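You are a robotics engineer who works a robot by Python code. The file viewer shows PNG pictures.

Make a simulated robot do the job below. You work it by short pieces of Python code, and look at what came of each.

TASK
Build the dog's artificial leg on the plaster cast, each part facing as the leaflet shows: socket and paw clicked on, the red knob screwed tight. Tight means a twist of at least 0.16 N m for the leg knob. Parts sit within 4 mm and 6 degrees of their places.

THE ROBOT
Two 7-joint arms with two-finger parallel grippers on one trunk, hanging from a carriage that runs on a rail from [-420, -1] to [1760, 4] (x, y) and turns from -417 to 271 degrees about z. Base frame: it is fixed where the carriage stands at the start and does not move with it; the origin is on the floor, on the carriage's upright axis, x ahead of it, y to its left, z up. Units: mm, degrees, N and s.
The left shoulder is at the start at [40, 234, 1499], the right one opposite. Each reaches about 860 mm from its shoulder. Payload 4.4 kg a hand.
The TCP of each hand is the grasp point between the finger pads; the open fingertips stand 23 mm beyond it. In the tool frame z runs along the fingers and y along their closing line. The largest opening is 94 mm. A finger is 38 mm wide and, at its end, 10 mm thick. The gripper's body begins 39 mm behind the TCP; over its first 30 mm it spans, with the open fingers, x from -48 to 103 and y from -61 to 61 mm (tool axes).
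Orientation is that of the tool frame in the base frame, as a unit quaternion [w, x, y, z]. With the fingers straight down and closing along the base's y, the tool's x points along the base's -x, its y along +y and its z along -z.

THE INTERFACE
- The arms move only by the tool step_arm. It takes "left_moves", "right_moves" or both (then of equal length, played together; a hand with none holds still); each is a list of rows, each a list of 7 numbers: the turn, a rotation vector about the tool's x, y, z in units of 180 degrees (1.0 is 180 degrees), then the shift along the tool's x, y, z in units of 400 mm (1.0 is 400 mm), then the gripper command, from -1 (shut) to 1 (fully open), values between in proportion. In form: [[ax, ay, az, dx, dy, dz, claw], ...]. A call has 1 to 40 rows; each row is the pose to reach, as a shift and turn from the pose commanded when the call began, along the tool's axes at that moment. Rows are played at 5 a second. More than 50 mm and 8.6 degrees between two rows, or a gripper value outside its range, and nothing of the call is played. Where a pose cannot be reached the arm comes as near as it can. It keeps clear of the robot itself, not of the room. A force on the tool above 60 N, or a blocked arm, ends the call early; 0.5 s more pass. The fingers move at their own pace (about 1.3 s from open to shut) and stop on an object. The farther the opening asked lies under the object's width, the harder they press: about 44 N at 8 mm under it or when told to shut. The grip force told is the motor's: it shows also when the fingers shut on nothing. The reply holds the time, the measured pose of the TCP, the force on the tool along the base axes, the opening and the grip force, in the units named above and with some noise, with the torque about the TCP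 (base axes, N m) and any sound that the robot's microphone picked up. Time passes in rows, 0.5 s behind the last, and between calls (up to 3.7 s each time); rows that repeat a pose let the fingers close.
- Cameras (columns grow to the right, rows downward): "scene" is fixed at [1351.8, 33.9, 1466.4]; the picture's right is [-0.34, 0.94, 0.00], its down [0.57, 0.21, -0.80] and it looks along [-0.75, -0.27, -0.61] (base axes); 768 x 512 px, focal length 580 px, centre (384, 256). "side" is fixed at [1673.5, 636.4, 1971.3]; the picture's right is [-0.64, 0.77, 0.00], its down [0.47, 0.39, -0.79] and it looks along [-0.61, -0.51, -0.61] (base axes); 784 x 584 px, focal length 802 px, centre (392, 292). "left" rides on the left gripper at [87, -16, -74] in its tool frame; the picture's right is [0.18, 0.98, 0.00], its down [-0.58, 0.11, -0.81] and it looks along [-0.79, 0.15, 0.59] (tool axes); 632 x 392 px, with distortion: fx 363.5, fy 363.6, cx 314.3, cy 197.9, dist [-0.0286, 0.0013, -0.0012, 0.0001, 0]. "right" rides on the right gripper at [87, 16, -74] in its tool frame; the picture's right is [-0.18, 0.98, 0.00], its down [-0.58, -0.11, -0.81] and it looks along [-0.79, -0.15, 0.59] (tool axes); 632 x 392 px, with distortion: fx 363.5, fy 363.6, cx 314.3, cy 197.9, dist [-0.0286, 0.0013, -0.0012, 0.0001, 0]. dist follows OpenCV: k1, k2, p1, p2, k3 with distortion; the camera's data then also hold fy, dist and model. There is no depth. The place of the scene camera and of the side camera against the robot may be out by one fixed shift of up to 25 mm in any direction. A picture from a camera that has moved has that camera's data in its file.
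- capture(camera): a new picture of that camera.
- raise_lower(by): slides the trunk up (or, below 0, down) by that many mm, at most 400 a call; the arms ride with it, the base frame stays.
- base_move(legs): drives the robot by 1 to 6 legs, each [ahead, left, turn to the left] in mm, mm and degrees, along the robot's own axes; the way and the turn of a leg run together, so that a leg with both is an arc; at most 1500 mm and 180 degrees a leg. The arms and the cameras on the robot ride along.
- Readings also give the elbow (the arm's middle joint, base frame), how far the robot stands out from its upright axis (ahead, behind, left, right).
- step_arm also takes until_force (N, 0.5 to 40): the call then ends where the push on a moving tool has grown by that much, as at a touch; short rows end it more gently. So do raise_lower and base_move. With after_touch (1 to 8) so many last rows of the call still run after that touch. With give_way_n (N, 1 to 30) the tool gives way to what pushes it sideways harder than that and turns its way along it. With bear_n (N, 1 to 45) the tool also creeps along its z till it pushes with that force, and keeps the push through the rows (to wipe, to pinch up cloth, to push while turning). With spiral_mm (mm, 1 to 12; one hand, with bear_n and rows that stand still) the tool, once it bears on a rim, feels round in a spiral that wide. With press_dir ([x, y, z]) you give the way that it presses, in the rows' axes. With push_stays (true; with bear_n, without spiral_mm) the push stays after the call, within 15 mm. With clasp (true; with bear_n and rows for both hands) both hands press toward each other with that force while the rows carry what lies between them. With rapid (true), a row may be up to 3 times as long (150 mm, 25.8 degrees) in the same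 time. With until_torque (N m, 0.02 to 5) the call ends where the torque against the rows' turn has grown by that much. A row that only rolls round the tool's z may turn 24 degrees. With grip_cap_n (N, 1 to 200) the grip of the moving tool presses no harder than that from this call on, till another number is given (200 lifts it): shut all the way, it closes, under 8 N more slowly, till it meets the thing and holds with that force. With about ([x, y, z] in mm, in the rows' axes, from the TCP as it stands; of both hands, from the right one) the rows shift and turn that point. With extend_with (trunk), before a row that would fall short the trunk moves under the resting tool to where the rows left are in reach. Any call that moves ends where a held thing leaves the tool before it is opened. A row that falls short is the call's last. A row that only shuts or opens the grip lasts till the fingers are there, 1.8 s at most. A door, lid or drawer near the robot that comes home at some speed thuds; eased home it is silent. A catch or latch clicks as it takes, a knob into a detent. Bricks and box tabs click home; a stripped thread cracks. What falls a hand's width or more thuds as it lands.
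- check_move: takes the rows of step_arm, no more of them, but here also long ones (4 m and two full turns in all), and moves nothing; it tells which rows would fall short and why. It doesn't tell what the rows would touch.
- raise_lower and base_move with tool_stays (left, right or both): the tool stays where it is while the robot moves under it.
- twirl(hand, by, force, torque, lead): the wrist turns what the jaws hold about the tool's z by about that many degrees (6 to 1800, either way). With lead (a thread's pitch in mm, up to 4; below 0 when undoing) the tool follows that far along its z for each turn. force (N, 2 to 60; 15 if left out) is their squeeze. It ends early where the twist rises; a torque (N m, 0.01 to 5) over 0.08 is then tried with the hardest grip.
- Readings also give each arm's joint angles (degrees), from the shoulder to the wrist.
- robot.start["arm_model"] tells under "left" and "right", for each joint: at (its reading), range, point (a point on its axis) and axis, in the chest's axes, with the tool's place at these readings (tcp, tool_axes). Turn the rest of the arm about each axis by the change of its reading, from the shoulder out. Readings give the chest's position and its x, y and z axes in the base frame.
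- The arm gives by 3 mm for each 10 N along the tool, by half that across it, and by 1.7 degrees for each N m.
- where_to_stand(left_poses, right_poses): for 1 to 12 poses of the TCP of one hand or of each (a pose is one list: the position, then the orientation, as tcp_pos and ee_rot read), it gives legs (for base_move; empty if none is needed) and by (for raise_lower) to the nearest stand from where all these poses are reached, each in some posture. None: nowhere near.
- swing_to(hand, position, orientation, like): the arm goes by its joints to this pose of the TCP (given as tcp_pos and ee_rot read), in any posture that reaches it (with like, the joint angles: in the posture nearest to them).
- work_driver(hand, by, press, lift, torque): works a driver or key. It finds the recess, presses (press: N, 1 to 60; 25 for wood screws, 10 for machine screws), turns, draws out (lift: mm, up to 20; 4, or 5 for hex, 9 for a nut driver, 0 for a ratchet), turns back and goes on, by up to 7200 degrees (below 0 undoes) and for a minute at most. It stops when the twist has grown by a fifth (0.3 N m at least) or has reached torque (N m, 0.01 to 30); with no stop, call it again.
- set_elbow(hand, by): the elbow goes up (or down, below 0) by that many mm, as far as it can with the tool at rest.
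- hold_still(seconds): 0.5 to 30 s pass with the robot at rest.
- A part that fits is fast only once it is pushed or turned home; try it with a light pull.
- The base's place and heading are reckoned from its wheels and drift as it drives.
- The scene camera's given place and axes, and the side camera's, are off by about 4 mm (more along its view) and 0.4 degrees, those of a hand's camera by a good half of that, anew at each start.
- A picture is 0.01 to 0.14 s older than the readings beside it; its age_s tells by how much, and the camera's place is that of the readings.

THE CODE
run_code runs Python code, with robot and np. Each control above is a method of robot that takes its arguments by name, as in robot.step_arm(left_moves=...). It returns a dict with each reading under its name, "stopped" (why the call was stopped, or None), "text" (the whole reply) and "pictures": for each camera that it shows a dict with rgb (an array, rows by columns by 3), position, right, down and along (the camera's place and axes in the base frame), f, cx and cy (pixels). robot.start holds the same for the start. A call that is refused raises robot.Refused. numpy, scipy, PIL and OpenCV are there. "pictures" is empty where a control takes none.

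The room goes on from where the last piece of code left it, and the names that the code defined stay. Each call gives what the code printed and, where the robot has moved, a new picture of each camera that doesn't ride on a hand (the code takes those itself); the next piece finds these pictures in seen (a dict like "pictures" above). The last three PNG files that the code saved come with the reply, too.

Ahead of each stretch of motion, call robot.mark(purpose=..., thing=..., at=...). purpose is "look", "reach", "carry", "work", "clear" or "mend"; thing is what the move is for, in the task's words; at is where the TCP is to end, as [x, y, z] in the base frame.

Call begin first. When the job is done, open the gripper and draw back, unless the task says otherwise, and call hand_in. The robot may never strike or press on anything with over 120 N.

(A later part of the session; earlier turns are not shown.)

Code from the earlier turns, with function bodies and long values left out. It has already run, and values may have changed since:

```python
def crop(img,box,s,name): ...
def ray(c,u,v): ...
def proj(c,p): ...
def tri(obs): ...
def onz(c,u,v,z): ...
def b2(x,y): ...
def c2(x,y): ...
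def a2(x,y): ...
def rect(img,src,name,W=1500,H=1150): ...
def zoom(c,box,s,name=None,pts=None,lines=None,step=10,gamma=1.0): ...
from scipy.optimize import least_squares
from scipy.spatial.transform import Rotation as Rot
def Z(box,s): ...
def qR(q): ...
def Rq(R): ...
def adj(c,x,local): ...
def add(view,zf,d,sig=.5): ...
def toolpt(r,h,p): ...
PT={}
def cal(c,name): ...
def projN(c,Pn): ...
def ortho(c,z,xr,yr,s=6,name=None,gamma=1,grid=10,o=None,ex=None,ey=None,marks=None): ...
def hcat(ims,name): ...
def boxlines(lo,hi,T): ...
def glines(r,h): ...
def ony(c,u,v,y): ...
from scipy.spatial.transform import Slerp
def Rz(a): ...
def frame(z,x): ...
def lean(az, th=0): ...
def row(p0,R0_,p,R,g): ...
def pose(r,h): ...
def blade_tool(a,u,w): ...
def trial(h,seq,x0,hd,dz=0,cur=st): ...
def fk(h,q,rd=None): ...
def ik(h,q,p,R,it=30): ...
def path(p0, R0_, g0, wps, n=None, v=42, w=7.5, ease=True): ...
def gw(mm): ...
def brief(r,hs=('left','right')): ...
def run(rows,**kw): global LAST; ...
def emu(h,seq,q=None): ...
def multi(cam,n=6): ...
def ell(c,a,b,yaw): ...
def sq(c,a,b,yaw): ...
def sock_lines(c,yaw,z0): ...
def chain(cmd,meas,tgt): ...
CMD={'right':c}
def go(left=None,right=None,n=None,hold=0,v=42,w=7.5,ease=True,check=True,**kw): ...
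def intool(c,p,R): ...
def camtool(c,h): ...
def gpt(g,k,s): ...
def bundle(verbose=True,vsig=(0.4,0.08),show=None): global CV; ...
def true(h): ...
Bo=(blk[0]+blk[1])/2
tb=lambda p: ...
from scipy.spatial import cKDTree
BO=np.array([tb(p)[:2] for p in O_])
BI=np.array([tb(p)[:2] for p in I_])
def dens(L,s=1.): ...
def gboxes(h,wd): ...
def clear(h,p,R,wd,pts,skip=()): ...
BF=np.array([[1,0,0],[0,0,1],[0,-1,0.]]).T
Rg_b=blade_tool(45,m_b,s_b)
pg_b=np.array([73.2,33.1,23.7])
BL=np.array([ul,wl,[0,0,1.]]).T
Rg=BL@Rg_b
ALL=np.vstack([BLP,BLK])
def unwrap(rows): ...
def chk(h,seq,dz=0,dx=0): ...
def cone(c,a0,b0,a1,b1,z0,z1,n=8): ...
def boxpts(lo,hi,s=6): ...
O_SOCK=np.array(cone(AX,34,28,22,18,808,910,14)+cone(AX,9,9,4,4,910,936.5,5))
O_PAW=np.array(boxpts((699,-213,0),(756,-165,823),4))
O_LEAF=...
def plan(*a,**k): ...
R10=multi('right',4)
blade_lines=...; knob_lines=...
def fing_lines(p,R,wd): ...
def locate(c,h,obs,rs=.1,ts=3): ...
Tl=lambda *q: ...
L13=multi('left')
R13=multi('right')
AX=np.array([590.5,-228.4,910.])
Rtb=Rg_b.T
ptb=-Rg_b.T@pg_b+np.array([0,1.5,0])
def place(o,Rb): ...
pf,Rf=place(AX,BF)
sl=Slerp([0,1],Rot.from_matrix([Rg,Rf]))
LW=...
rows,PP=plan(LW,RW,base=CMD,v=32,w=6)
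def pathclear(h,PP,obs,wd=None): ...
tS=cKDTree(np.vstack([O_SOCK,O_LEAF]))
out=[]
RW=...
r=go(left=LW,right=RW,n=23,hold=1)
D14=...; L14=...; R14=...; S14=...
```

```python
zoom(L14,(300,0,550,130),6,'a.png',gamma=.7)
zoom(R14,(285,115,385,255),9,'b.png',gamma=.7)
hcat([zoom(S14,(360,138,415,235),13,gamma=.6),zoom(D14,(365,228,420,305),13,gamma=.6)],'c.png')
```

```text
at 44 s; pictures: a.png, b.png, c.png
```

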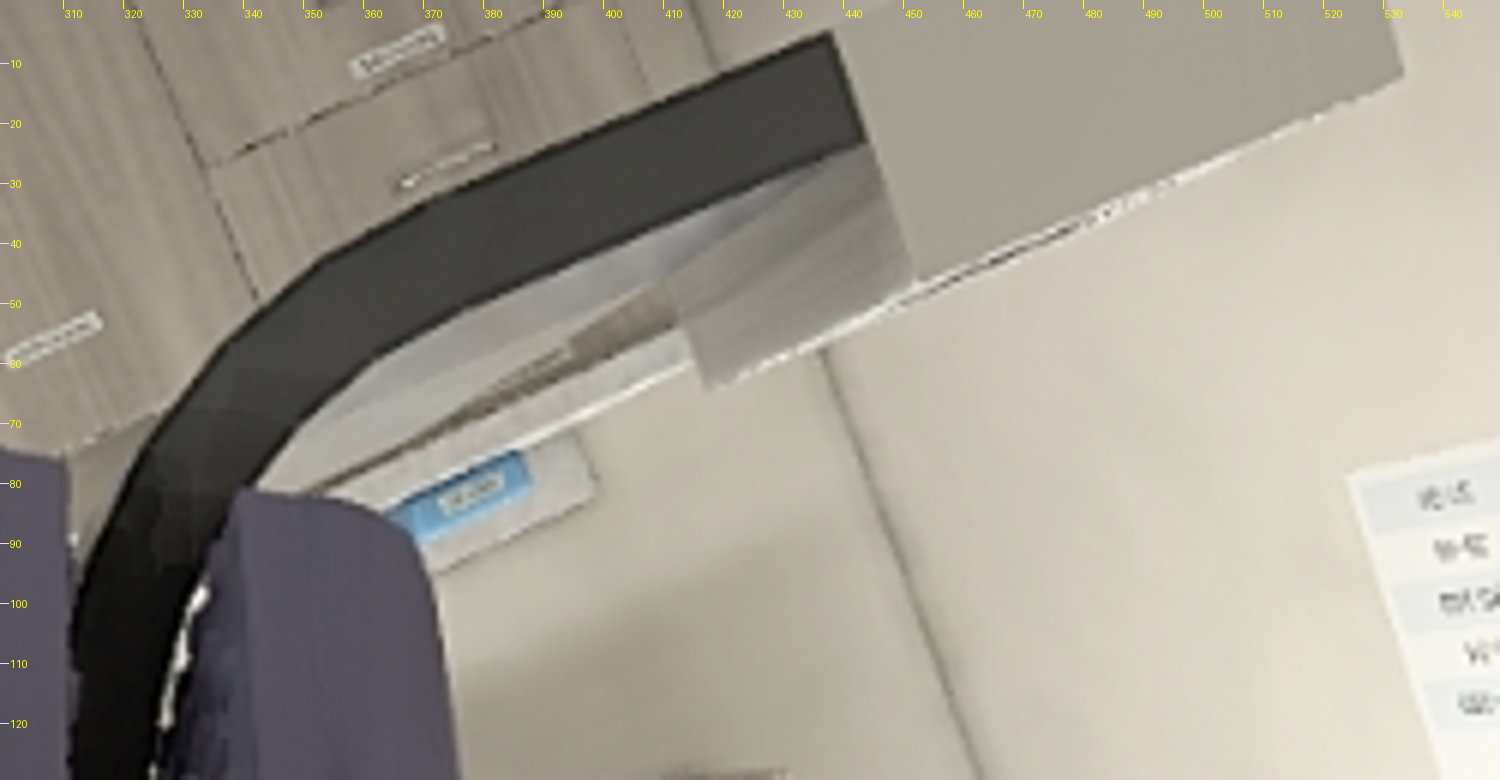

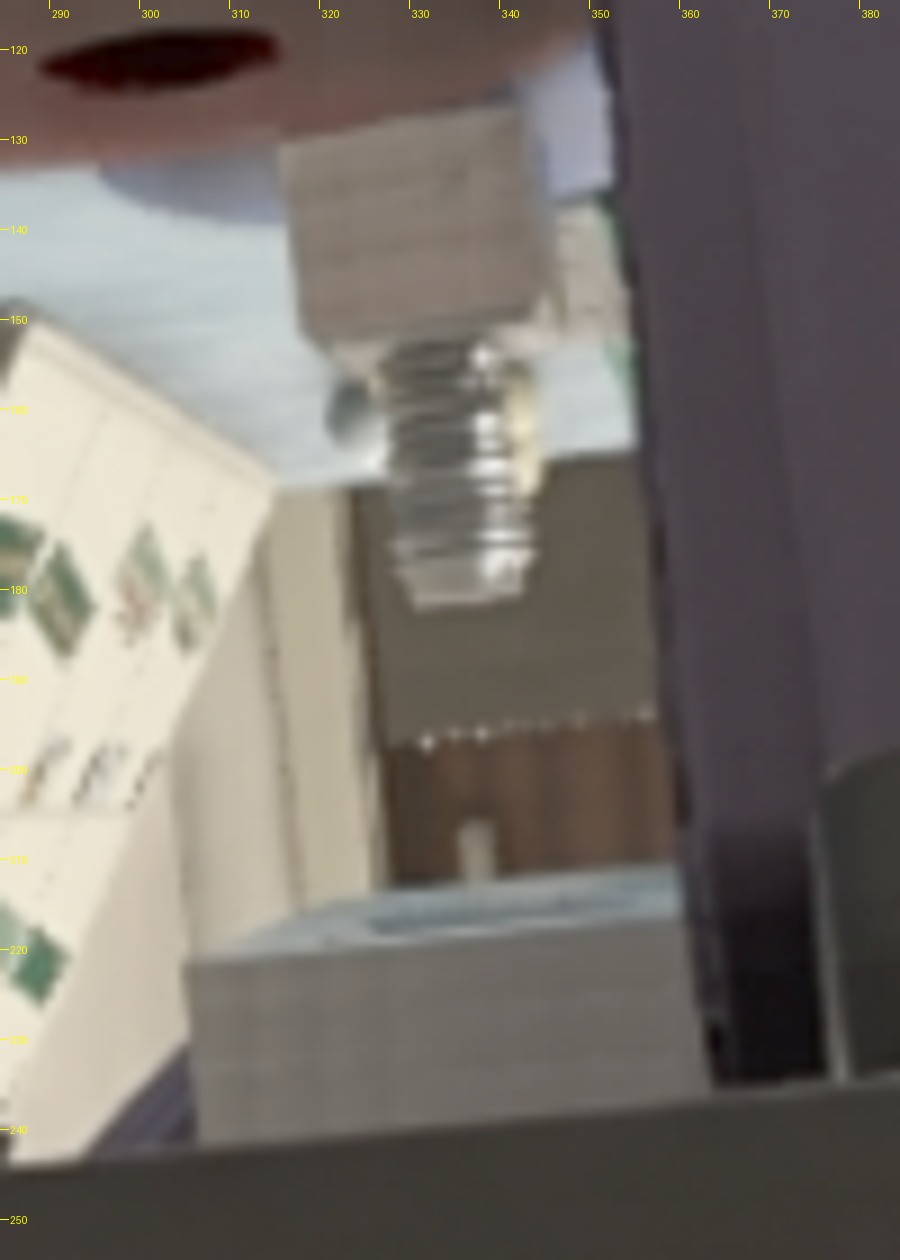

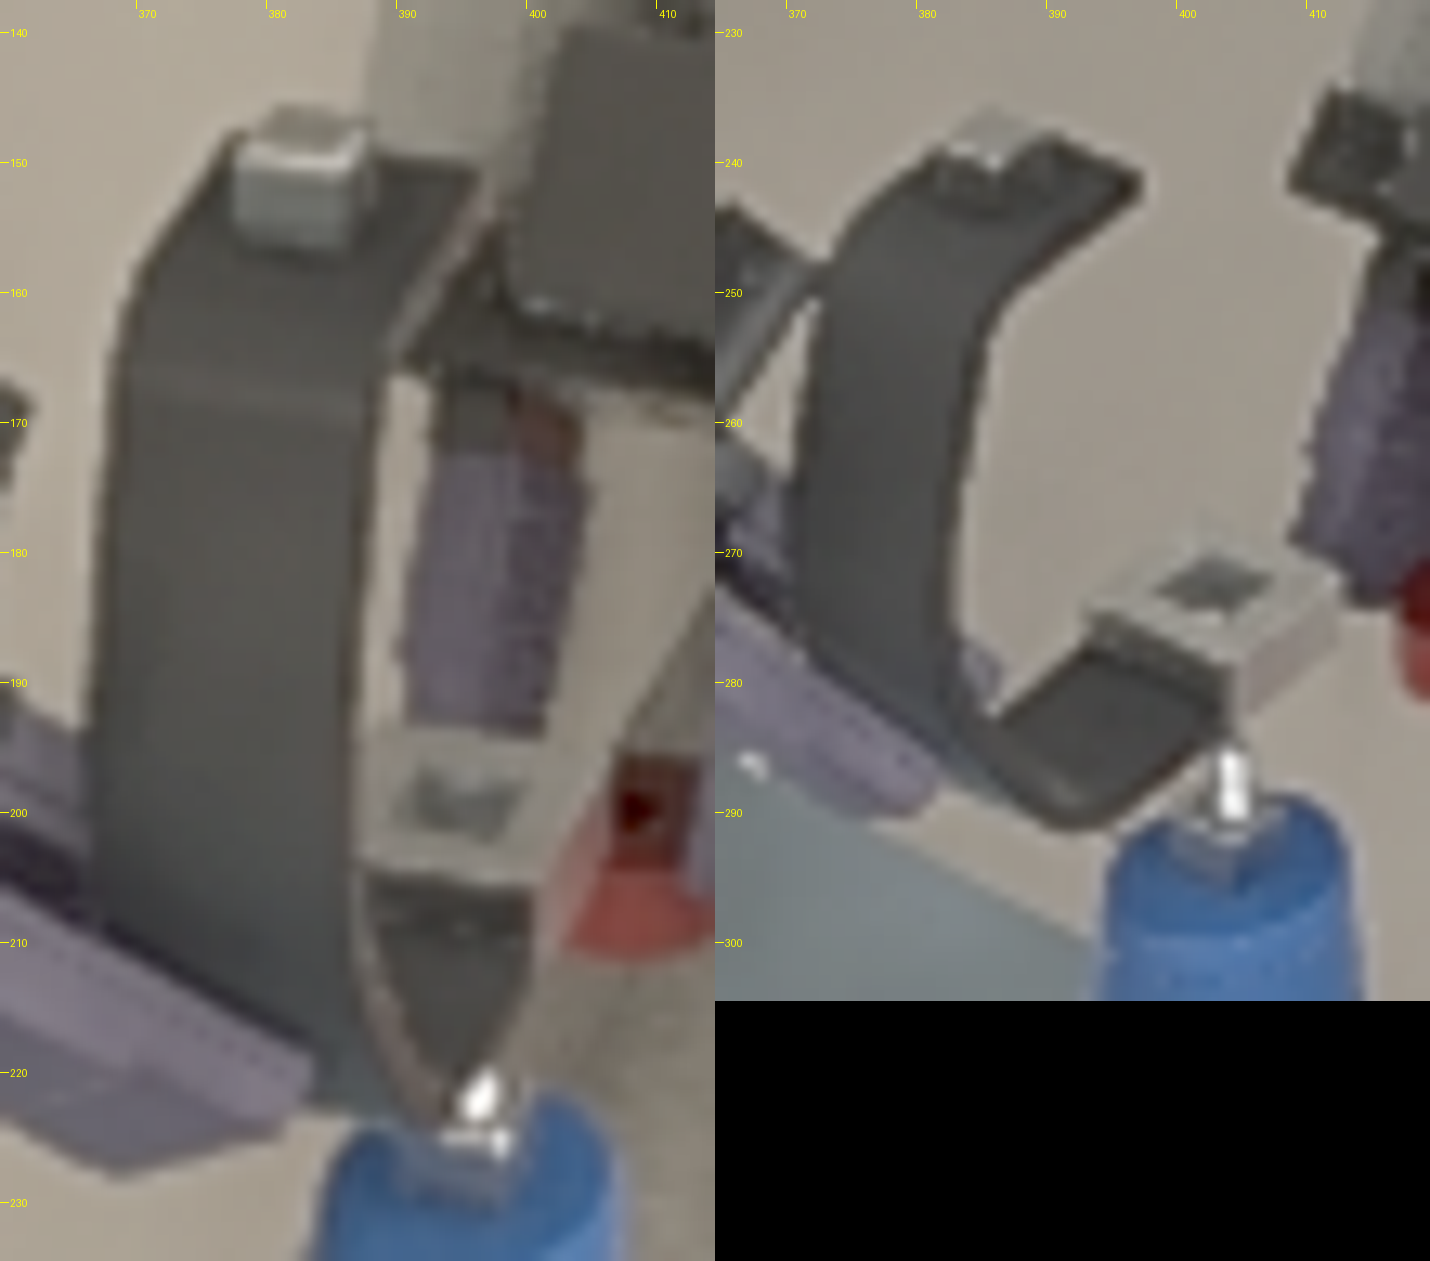

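```python
def ptseg(p,L):
    a=L[:-1];d=L[1:]-a;t=np.clip(((p-a)*d).sum(1)/(d*d).sum(1),0,1);q=a+t[:,None]*d;i=np.argmin(((p-q)**2).sum(1))
    return (d[i,0]*(p[1]-a[i,1])-d[i,1]*(p[0]-a[i,0]))/np.linalg.norm(d[i])
def crv(B,n): return np.c_[B,np.full(len(B),n)]
def fitblade(views,obs,sock,o0,R0b,ts=1.5):
    V=list(views)
    def unpack(x):
        C={v:adj(cal(*views[v]),x[9+6*i:15+6*i],False) for i,v in enumerate(V)}
        return o0+x[:3],Rot.from_rotvec(np.radians(x[3:6])).as_matrix()@R0b,AX+x[6:9],C
    def f(x):
        o,R,ax,C=unpack(x);r=[]
        for v,q,uv,s in obs:
            q=np.array(q,float)
            if q.ndim==1: r+=list((projN(C[v],o+R@q)-uv)/s)
            else: r.append(ptseg(np.array(uv),projN(C[v],o+q@R.T))/s)
        for v,q,uv,s in sock: r+=list((projN(C[v],ax+np.array(q))-uv)/s)
        r+=list(x[6:9]/(.5,.5,1))
        for i,v in enumerate(V):
            hand=views[v][1] in('left','right')
            r+=list(x[9+6*i:12+6*i]/(ts if hand else .4))+list(x[12+6*i:15+6*i]/(.12 if hand else .01))
        return np.array(r)
    s=least_squares(f,np.zeros(9+6*len(V)),loss='soft_l1',f_scale=2);o,R,ax,C=unpack(s.x)
    sd=np.sqrt(np.diag(np.linalg.inv(s.jac.T@s.jac)))
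    print('res',np.round(s.fun[:-3-6*len(V)],1).tolist());print('block',o,'axis',ax,'rot vs upright',np.round(np.degrees(Rot.from_matrix(R@BF.T).as_rotvec()),2).tolist(),'sd',np.round(sd[:9],2).tolist())
    for i,v in enumerate(V): print(v,np.round(s.x[9+6*i:15+6*i],2).tolist())
    return o,R,ax,C
za=Z((300,0),6);zb9=Z((285,115),9);zs=Z((360,138),13);zd_=Z((365,228),13);zd=lambda x,y:zd_(x-715,y)
obsL=[('L',q,za(*p),.6) for q,p in[((-15,14,15),(1405,75)),((15,14,15),(915,283)),((15,14,-15),(707,390)),((15,0,15),(832,30)),((15,6.2,15),(866,142))]]
obsL+=[('L',crv(BO,15),za(*p),1.) for p in[(720,75),(550,148),(425,202),(320,260),(225,345),(150,432),(100,540)]]+[('L',crv(BI,15),za(*p),1.) for p in[(700,210),(470,303),(375,360),(305,425),(250,485)]]
obs=obsL+[('R',(-15,0,15),zb9(186,964),.5),('R',[(-15,0,15),(-15,0,-15)],zb9(680,916),.4),('R',[(-15,0,15),(-15,14,15)],zb9(199,1145),.4)]
obs+=[('S',q,zs(*p),.5) for q,p in[((33.8,122.5,-15),(482,170)),((33.8,122.5,15),(230,131)),((52,133,0),(305,136)),((15,14,-15),(537,887)),((0,14,0),(461,803))]]
obs+=[('S',crv(BO,15),zs(*p),.4) for p in[(108,380),(92,600),(84,750)]]+[('S',crv(BI,-15),zs(*p),.4) for p in[(388,390),(364,600),(357,750)]]
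obs+=[('D',q,zd(*p),.5) for q,p in[((33.8,122.5,-15),(1143,175)),((52,133,0),(993,137)),((15,14,-15),(1231,667)),((15,14,15),(1084,610)),((0,14,0),(1214,584))]]
obs+=[('D',crv(BO,15),zd(*p),.4) for p in[(803,360),(792,480)]]+[('D',crv(BI,-15),zd(*p),.4) for p in[(985,360),(958,500)]]
sock=[('R',(-7,-7,0),zb9(279,147),.6),('R',(-7,7,0),zb9(522,104),.6),('R',(0,0,26.3),zb9(469,601),.5),('R',(-7,-7,11),zb9(301,335),1)]
pc,Rc=camtool(L14,'left')
o,Rb,ax,C=fitblade({'L':(L14,'left'),'R':(R14,'right'),'S':(S14,'scene'),'D':(D14,'side')},obs,sock,pc+Rc@ptb,Rc@Rtb)
Tb=lambda q:o+Rb@q
zoom(C['R'],(285,115,385,255),9,'b.png',lines=blade_lines(Tb)+sock_lines(ax,0,ax[2]-69),gamma=.7)
hcat([zoom(C['S'],(360,138,415,235),13,gamma=.6,lines=blade_lines(Tb)),zoom(C['D'],(365,228,420,305),13,gamma=.6,lines=blade_lines(Tb))],'c.png')
```

```text
res [-0.0, 0.8, -0.1, 0.3, 0.1, 0.6, -0.8, -1.2, 0.5, -0.2, -0.5, -0.7, -0.1, -0.0, -0.9, 0.7, 0.6, -0.0, 1.0, 0.4, -0.6, 0.3, -0.9, -0.3, -0.2, 0.6, 0.8, -0.6, -0.1, -0.3, -0.1, 0.7, 0.4, 0.3, -0.5, 0.0, 0.7, 0.9, 0.1, -0.4, -0.8, -0.3, -0.0, -0.8, -0.4, -0.0, 0.1, -0.0, 0.1, -1.4, -0.0, 0.6, 0.4, 1.4, -1.2, -1.1, -0.3, -1.3, 1.3, 0.1, -0.5, 0.8, -0.2, 0.2]
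block [ 594.2 -229.5  953.8] axis [ 590.6 -228.5  909.7] rot vs upright [0.59, 2.21, 1.88] sd [0.78, 0.4, 0.54, 0.23, 0.2, 0.29, 0.5, 0.42, 0.6]
L [1.16, 0.04, -0.28, -0.02, -0.03, 0.01]
R [-1.33, 0.46, -0.74, 0.02, 0.0, 0.03]
S [0.03, 0.05, -0.02, -0.0, 0.0, 0.0]
D [-0.1, -0.02, 0.14, 0.0, 0.0, 0.0]
at 44 s; pictures: b.png, c.png
```

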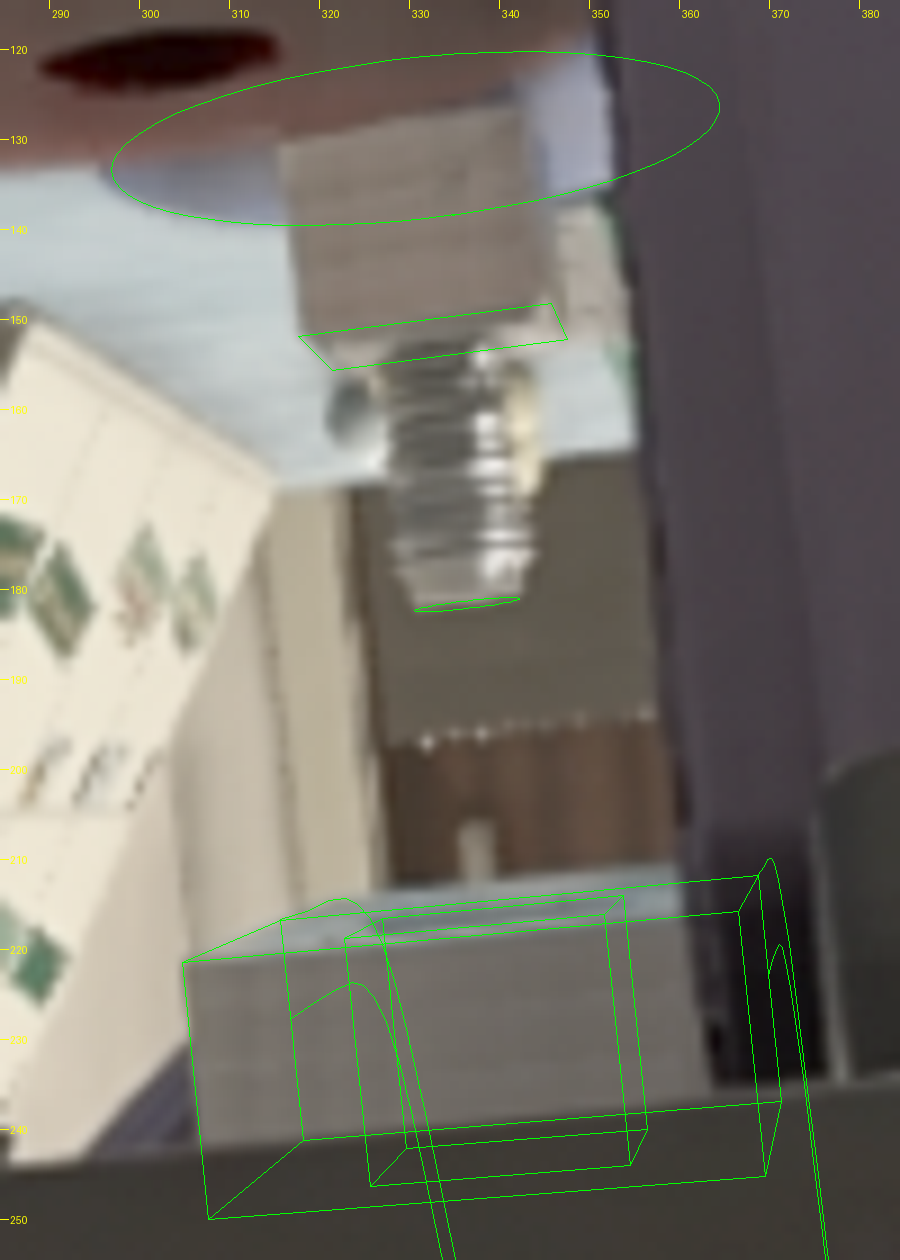

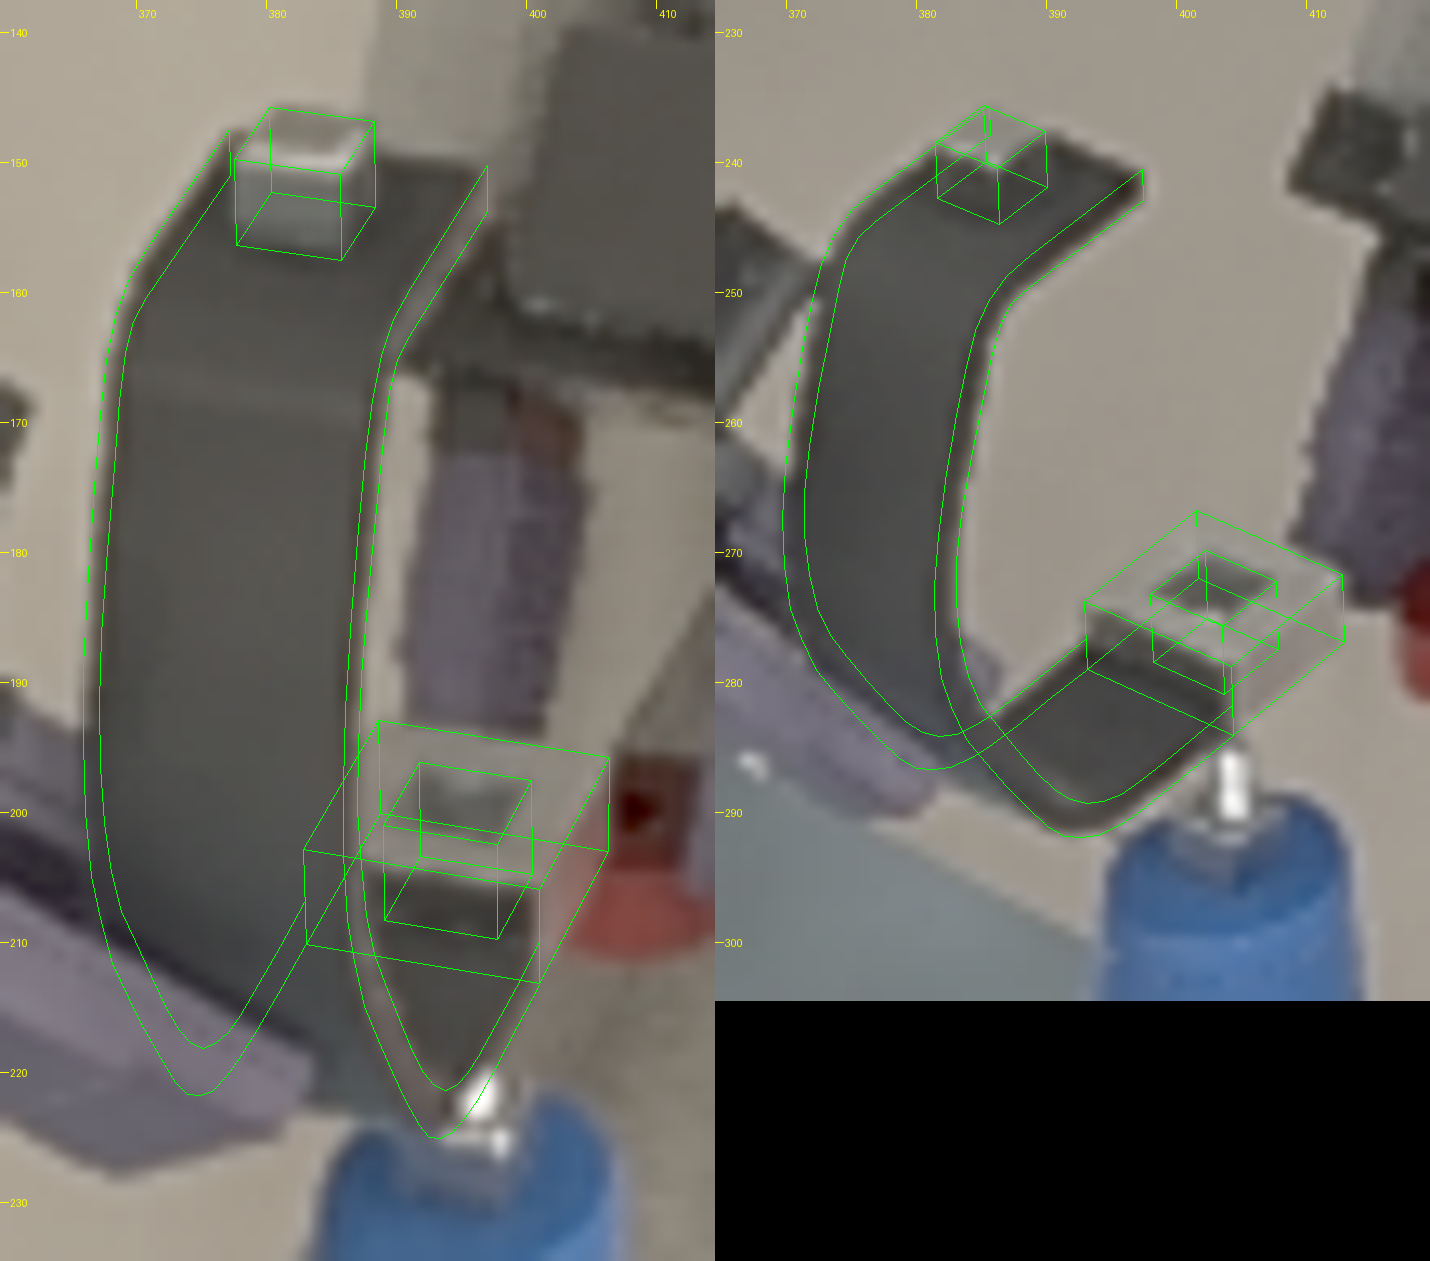

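```python
Rtb_true=Rc.T@Rb;pcl=pc+(C['L']['position']-cal(L14,'left')['position']);ptb_true=Rc.T@(o-pcl)
print(ptb,ptb_true)
cc=cal(R10,'right')
hcat([ortho(cc,z,(575,605),(-245,-215),24,gamma=.6,grid=5,marks=[sq((590.3,-229.8),7,7,0)]) for z in(920.7,909.7)],'a.png')
```

```text
[30.8 45.5 64.3] [31.2 46.4 61.1]
at 44 s; pictures: a.png
```

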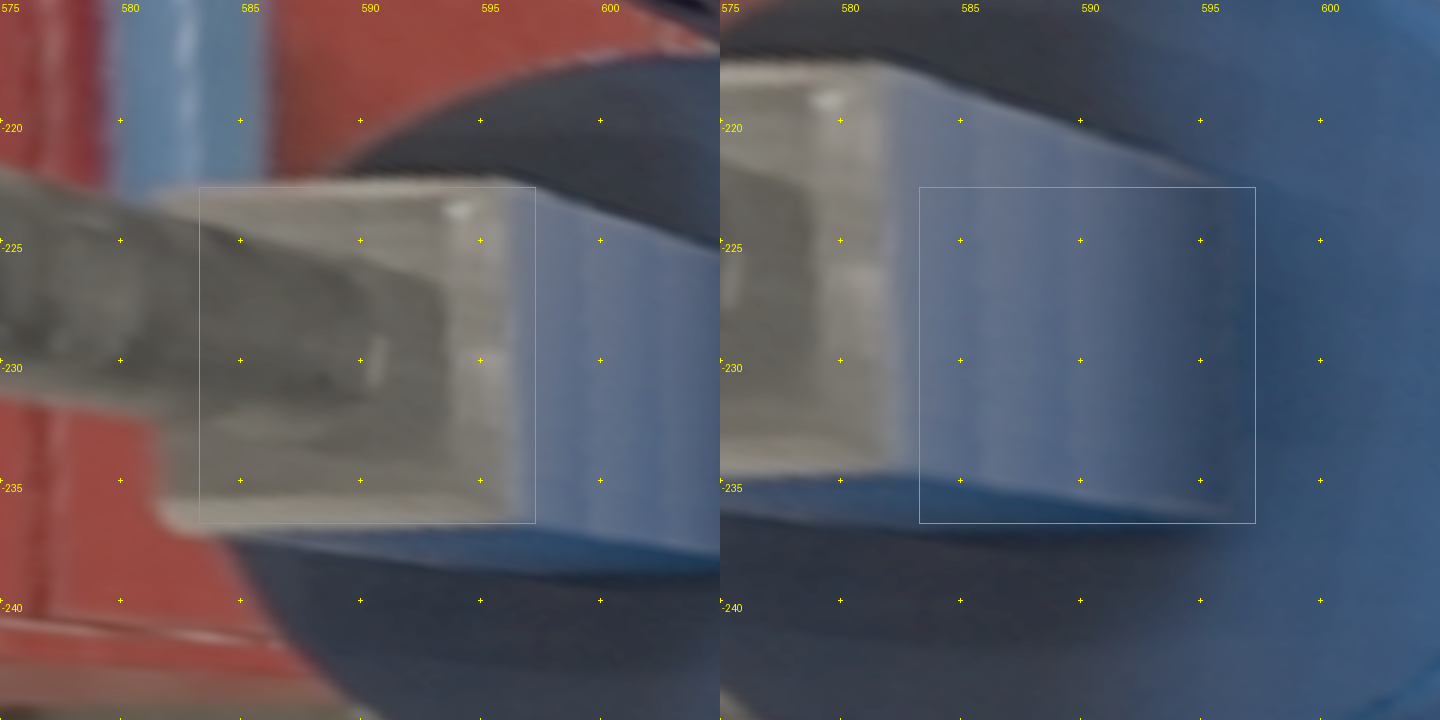

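```python
Rdes=Rz(1.8)@BF
def shifted(h,o,Rb,o2,Rb2):
    Q=Rb2@Rb.T;p,R=CMD[h];return np.array(o2,float)+Q@(p-o),Q@R
w1=shifted('left',o,Rb,(590.6,-228.5,942),Rdes);w2=shifted('left',o,Rb,(590.6,-228.5,926),Rdes)
r=go(left=[(*w1,-1),(*w2,-1)],v=6,until_force=4)
true('left');true('right')
L15=multi('left');R15=multi('right');S15=multi('scene');D15=multi('side')
pc,Rc=camtool(L15,'left');pc=pc+(1.16,0,-.3);Tb=lambda q:pc+Rc@(ptb_true+Rtb_true@q)
print('block',Tb(np.zeros(3)),np.round(np.degrees(Rot.from_matrix(Rc@Rtb_true@BF.T).as_rotvec()),2))
zoom(R15,(285,115,385,215),10,'a.png',gamma=.7)
hcat([zoom(cal(S15,'scene'),(360,150,415,247),13,gamma=.6,lines=blade_lines(Tb)),zoom(cal(D15,'side'),(365,235,420,312),13,gamma=.6,lines=blade_lines(Tb))],'b.png')
print('in-hand change',np.abs(L15['rgb'].astype(int)-L14['rgb'])[5:60,360:430].mean())
zoom(L15,(300,0,550,130),6,'c.png',gamma=.7)
```

```text
t 45.5 stopped: None
left [662.5, -250.7, 957.6] z [-0.357, 0.698, -0.621] x [-0.358, -0.716, -0.599] F [0.3, 0.8, 0.0] T [0.03, 0.0, 0.01] w 7.2 g 43.5 q [50.9, 18.6, -113.4, 81.8, 115.4, -53.6, -149.0] elb [972.1, -317.0, 1261.4]
  > left joints allow a turn about the tool's z of: [20.0, -350.0]
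  n 6 err [ 2.4  0.1 -1.8] [-0.31, 0.1, 0.04]
  true left [ 663.7 -250.9  958.3] cmd [ 660.1 -250.8  959.4] rot err [-0.27, 0.06, 0.11]
  true right [ 518.  -230.8  937.5] cmd [ 517. -229.  938.] rot err [-0.09, 0.3, -0.01]
block [ 591.9 -230.3  924.8] [ 0.1 -0.2  1.7]
in-hand change 6.99021645021645
at 46 s; pictures: scene, side, a.png, b.png, c.png
```

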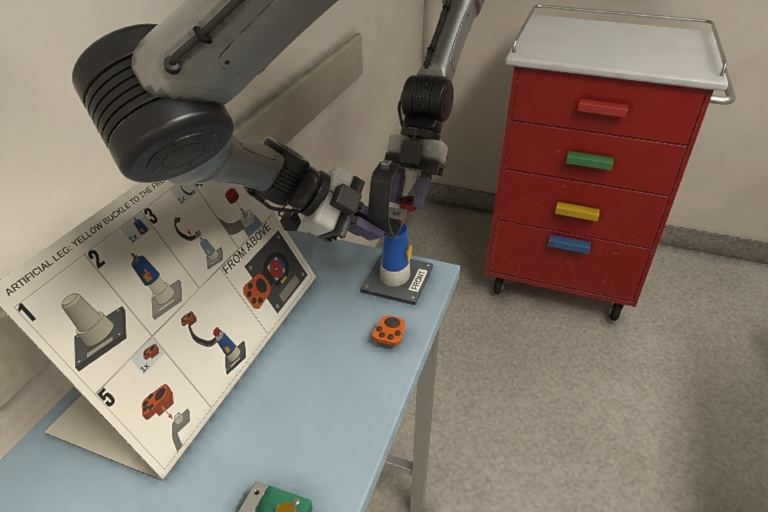

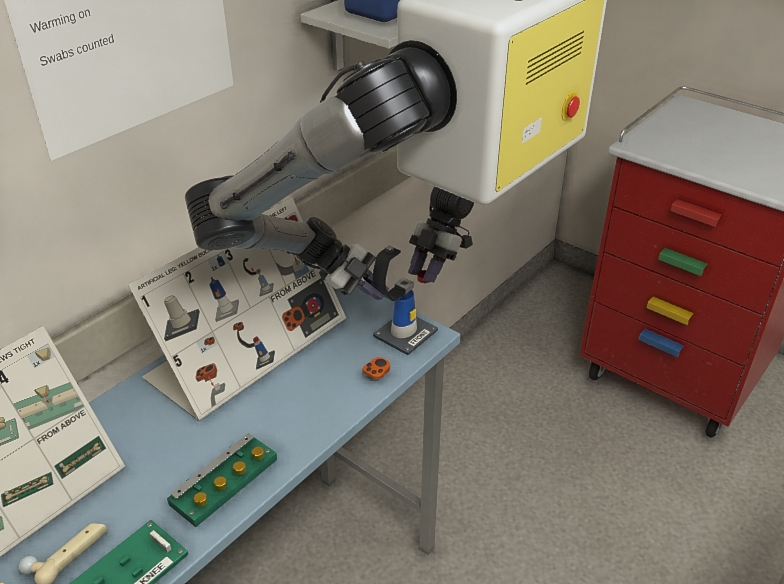

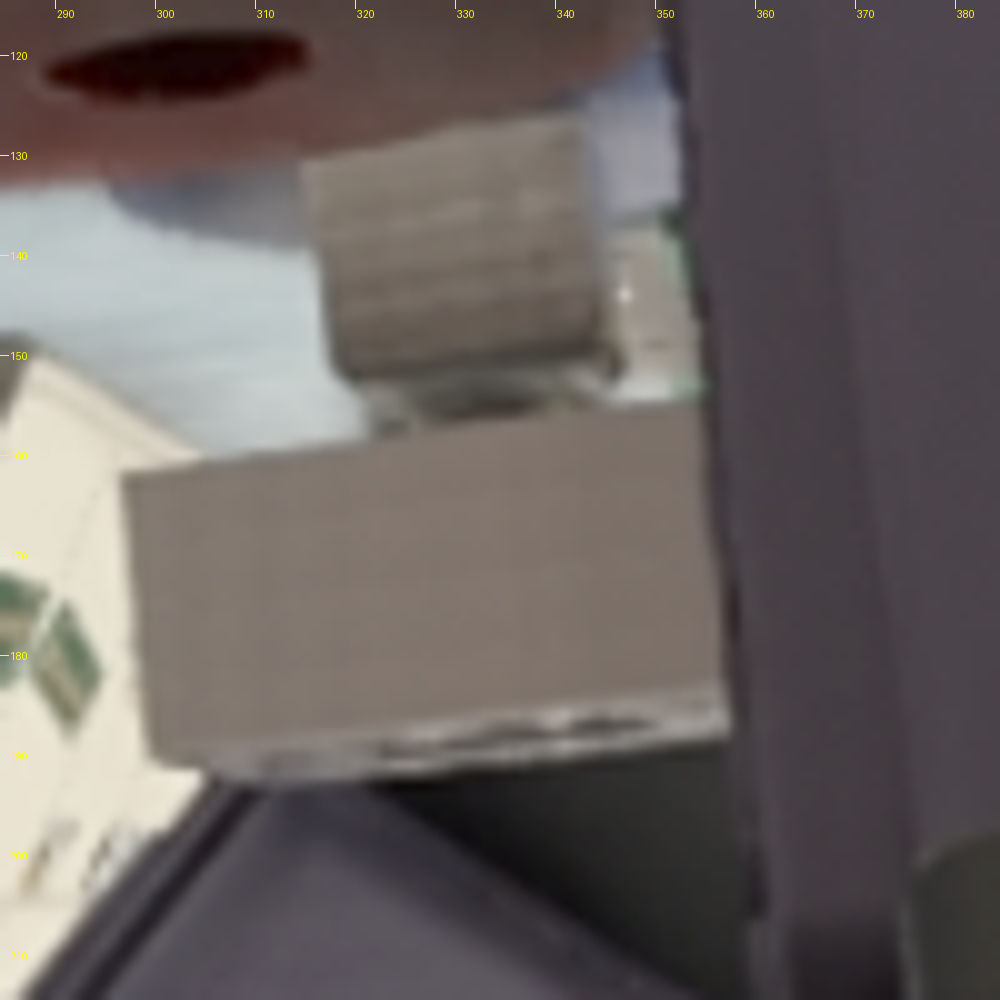

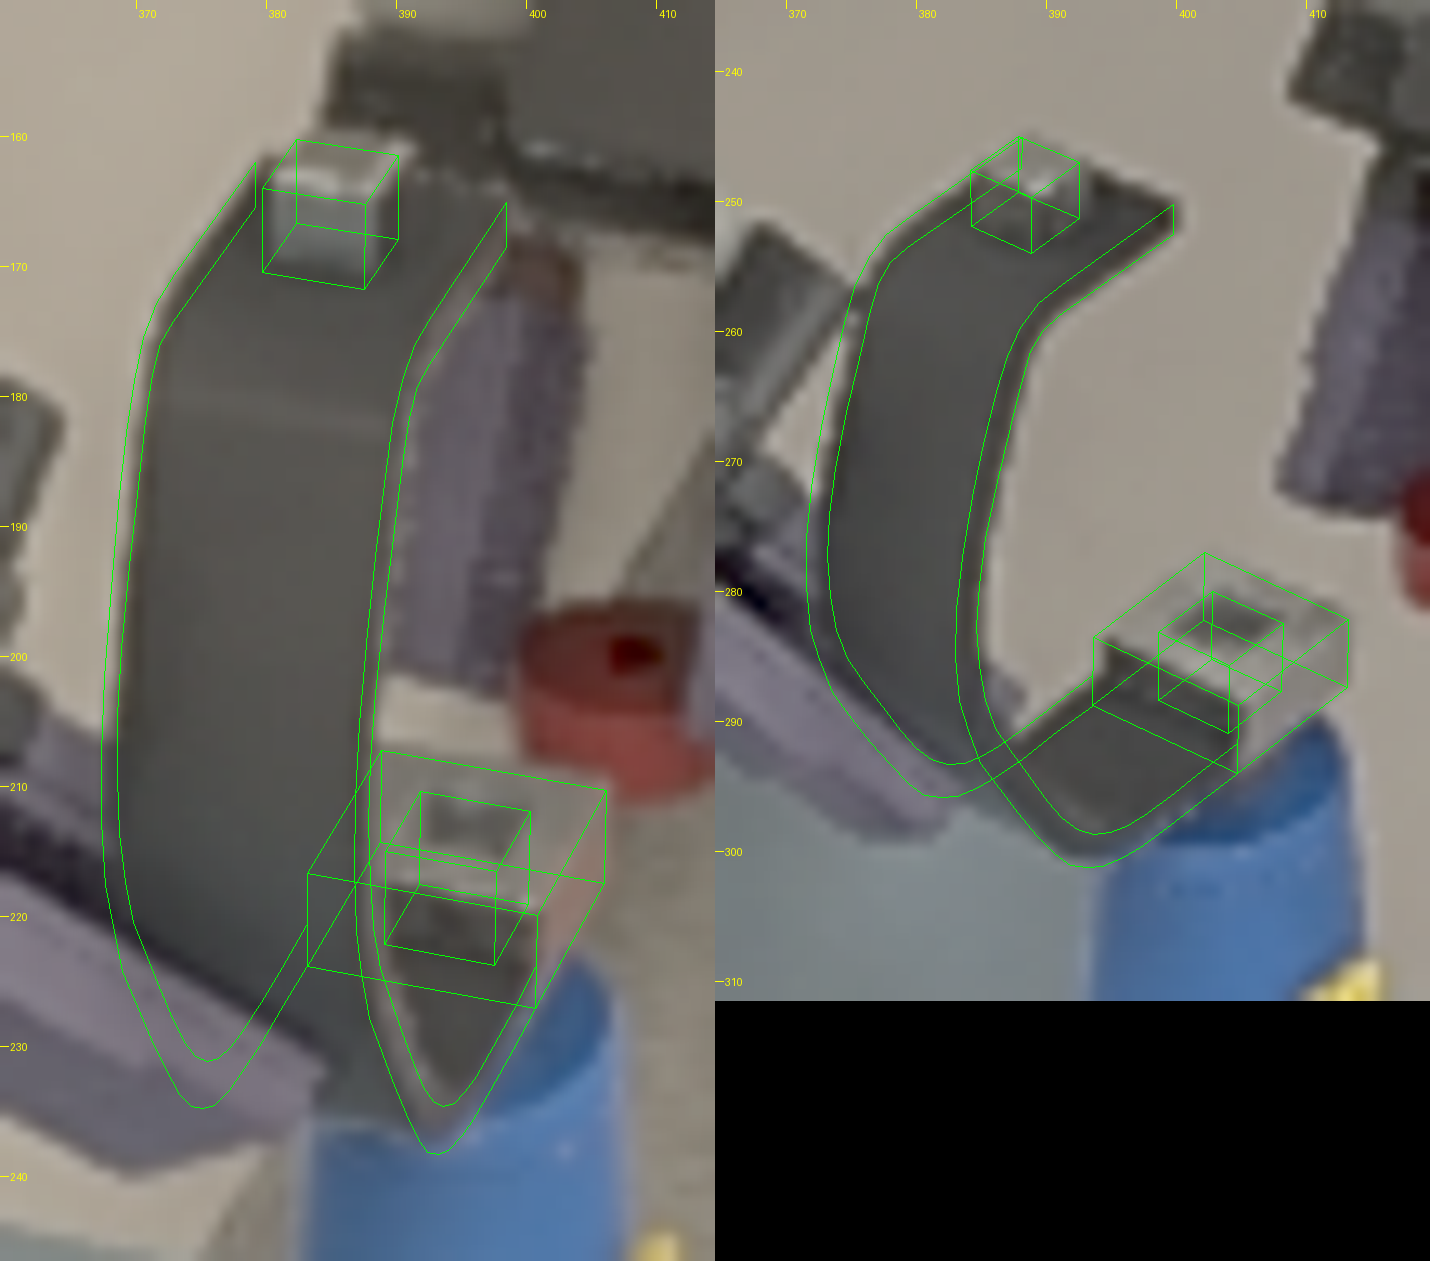

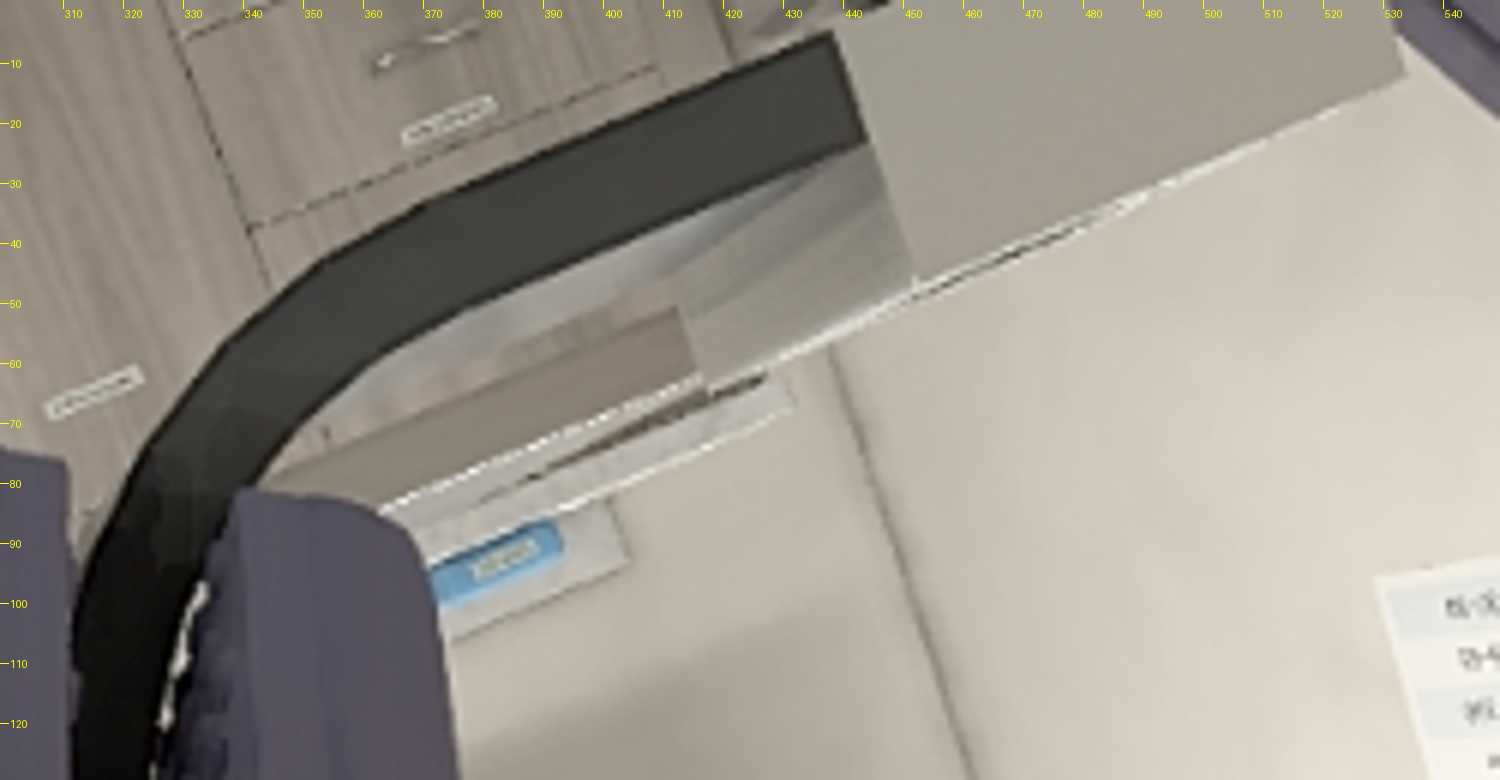

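```python
zr=Z((285,115),10);zs=Z((360,150),13);zd_=Z((365,235),13);zd=lambda x,y:zd_(x-715,y)
obs=obsL+[('R',(-15,0,15),zr(120,473),.4),('R',(-15,14,15),zr(150,758),.6),('R',[(-15,0,15),(-15,0,-15)],zr(697,400),.4),('R',[(-15,14,15),(-15,14,-15)],zr(715,686),.5)]
obs+=[('S',q,zs(*p),.5) for q,p in[((33.8,122.5,15),(262,157)),((52,133,0),(340,158)),((15,14,-15),(545,905))]]
obs+=[('S',crv(BO,15),zs(*p),.4) for p in[(148,350),(122,600),(110,800)]]+[('S',crv(BI,-15),zs(*p),.4) for p in[(392,500),(376,700)]]
obs+=[('D',q,zd(*p),.5) for q,p in[((33.8,122.5,-15),(1180,200)),((52,133,0),(1030,158)),((15,14,-15),(1244,700)),((15,14,15),(1101,632))]]
obs+=[('D',crv(BO,15),zd(*p),.4) for p in[(846,330),(820,480)]]+[('D',crv(BI,-15),zd(*p),.4) for p in[(1020,380),(988,560)]]
sock=[('R',Rz(1.8)@(-7,-7,0),zr(303,160),.5),('R',Rz(1.8)@(-7,7,0),zr(577,113),.5),('R',Rz(1.8)@(-7,-7,10.5),zr(327,370),.8)]
o,Rb,ax,C=fitblade({'L':(L15,'left'),'R':(R15,'right'),'S':(S15,'scene'),'D':(D15,'side')},obs,sock,Tb(np.zeros(3)),Rc@Rtb_true)
```

```text
res [-0.1, 0.6, -0.1, 0.2, 0.1, 0.6, -0.8, -1.2, 0.4, -0.2, -0.5, -0.6, -0.1, 0.0, -0.9, 0.8, 0.7, -0.0, 1.1, 0.4, -0.5, 0.4, -0.0, -0.4, -0.0, 0.4, 1.0, -1.7, -0.0, -0.7, -0.5, 0.5, -0.2, 0.3, 0.6, 1.2, 0.3, -2.1, -1.0, -0.2, -0.3, 0.1, 0.3, -0.1, -0.1, -0.4, 0.0, -0.1, 0.5, -1.1, 0.2, -0.3, -0.4, 0.6, 0.7, -0.3, -0.5]
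block [ 591.2 -229.8  925.7] axis [ 590.5 -228.5  910.2] rot vs upright [0.14, -0.27, 1.66] sd [0.76, 0.41, 0.54, 0.24, 0.22, 0.31, 0.49, 0.42, 0.62]
L [0.48, 0.49, 0.56, -0.03, -0.02, -0.01]
R [-1.67, 0.42, -0.41, 0.02, 0.0, 0.02]
S [0.05, -0.02, -0.02, -0.0, -0.0, -0.0]
D [0.01, 0.01, -0.02, -0.0, -0.0, 0.0]
at 46 s; pictures: none, as the robot has not moved
```

```python
p,R=CMD['left'];p1=p+(-0.7,1.3,-1.5)
r=go(left=[(p1,R,-1),(p1+(0,0,-18),R,-1)],v=2,ease=False,until_force=6)
if r['stopped']: CMD['left']=(np.r_[p1[:2],r['left_tcp_pos'][2]+1.5],R)
true('left')
L16=multi('left');R16=multi('right')
zoom(R16,(275,105,385,215),9,'a.png',gamma=.7);zoom(L16,(300,0,550,130),6,'c.png',gamma=.7)
```

```text
t 47.3 stopped: stopped in row 6 (left hand): the force on the tool changed by as much as was asked; the commanded pose now lies on the row's line, as far along as the tool got
left [661.7, -250.6, 952.1] z [-0.359, 0.702, -0.615] x [-0.362, -0.712, -0.601] F [1.6, 1.2, -0.2] T [0.02, 0.02, -0.01] w 7.2 g 44.0 q [50.0, 18.2, -112.9, 80.2, 115.7, -54.4, -150.4] elb [969.3, -312.9, 1258.0]
  > left joints allow a turn about the tool's z of: [20.0, -350.0]
  > stopped in row 6 (left hand): the force on the tool changed by as much as was asked; the commanded pose now lies on the row's line, as far along as the tool got
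  n 11 err [ 2.3 -1.1 12.2] [-0.0, 0.38, -0.03]
  true left [ 662.5 -249.2  953.3] cmd [ 659.4 -249.5  953.6] rot err [0.05, 0.33, -0.12]
at 47 s; pictures: scene, side, a.png, c.png
```

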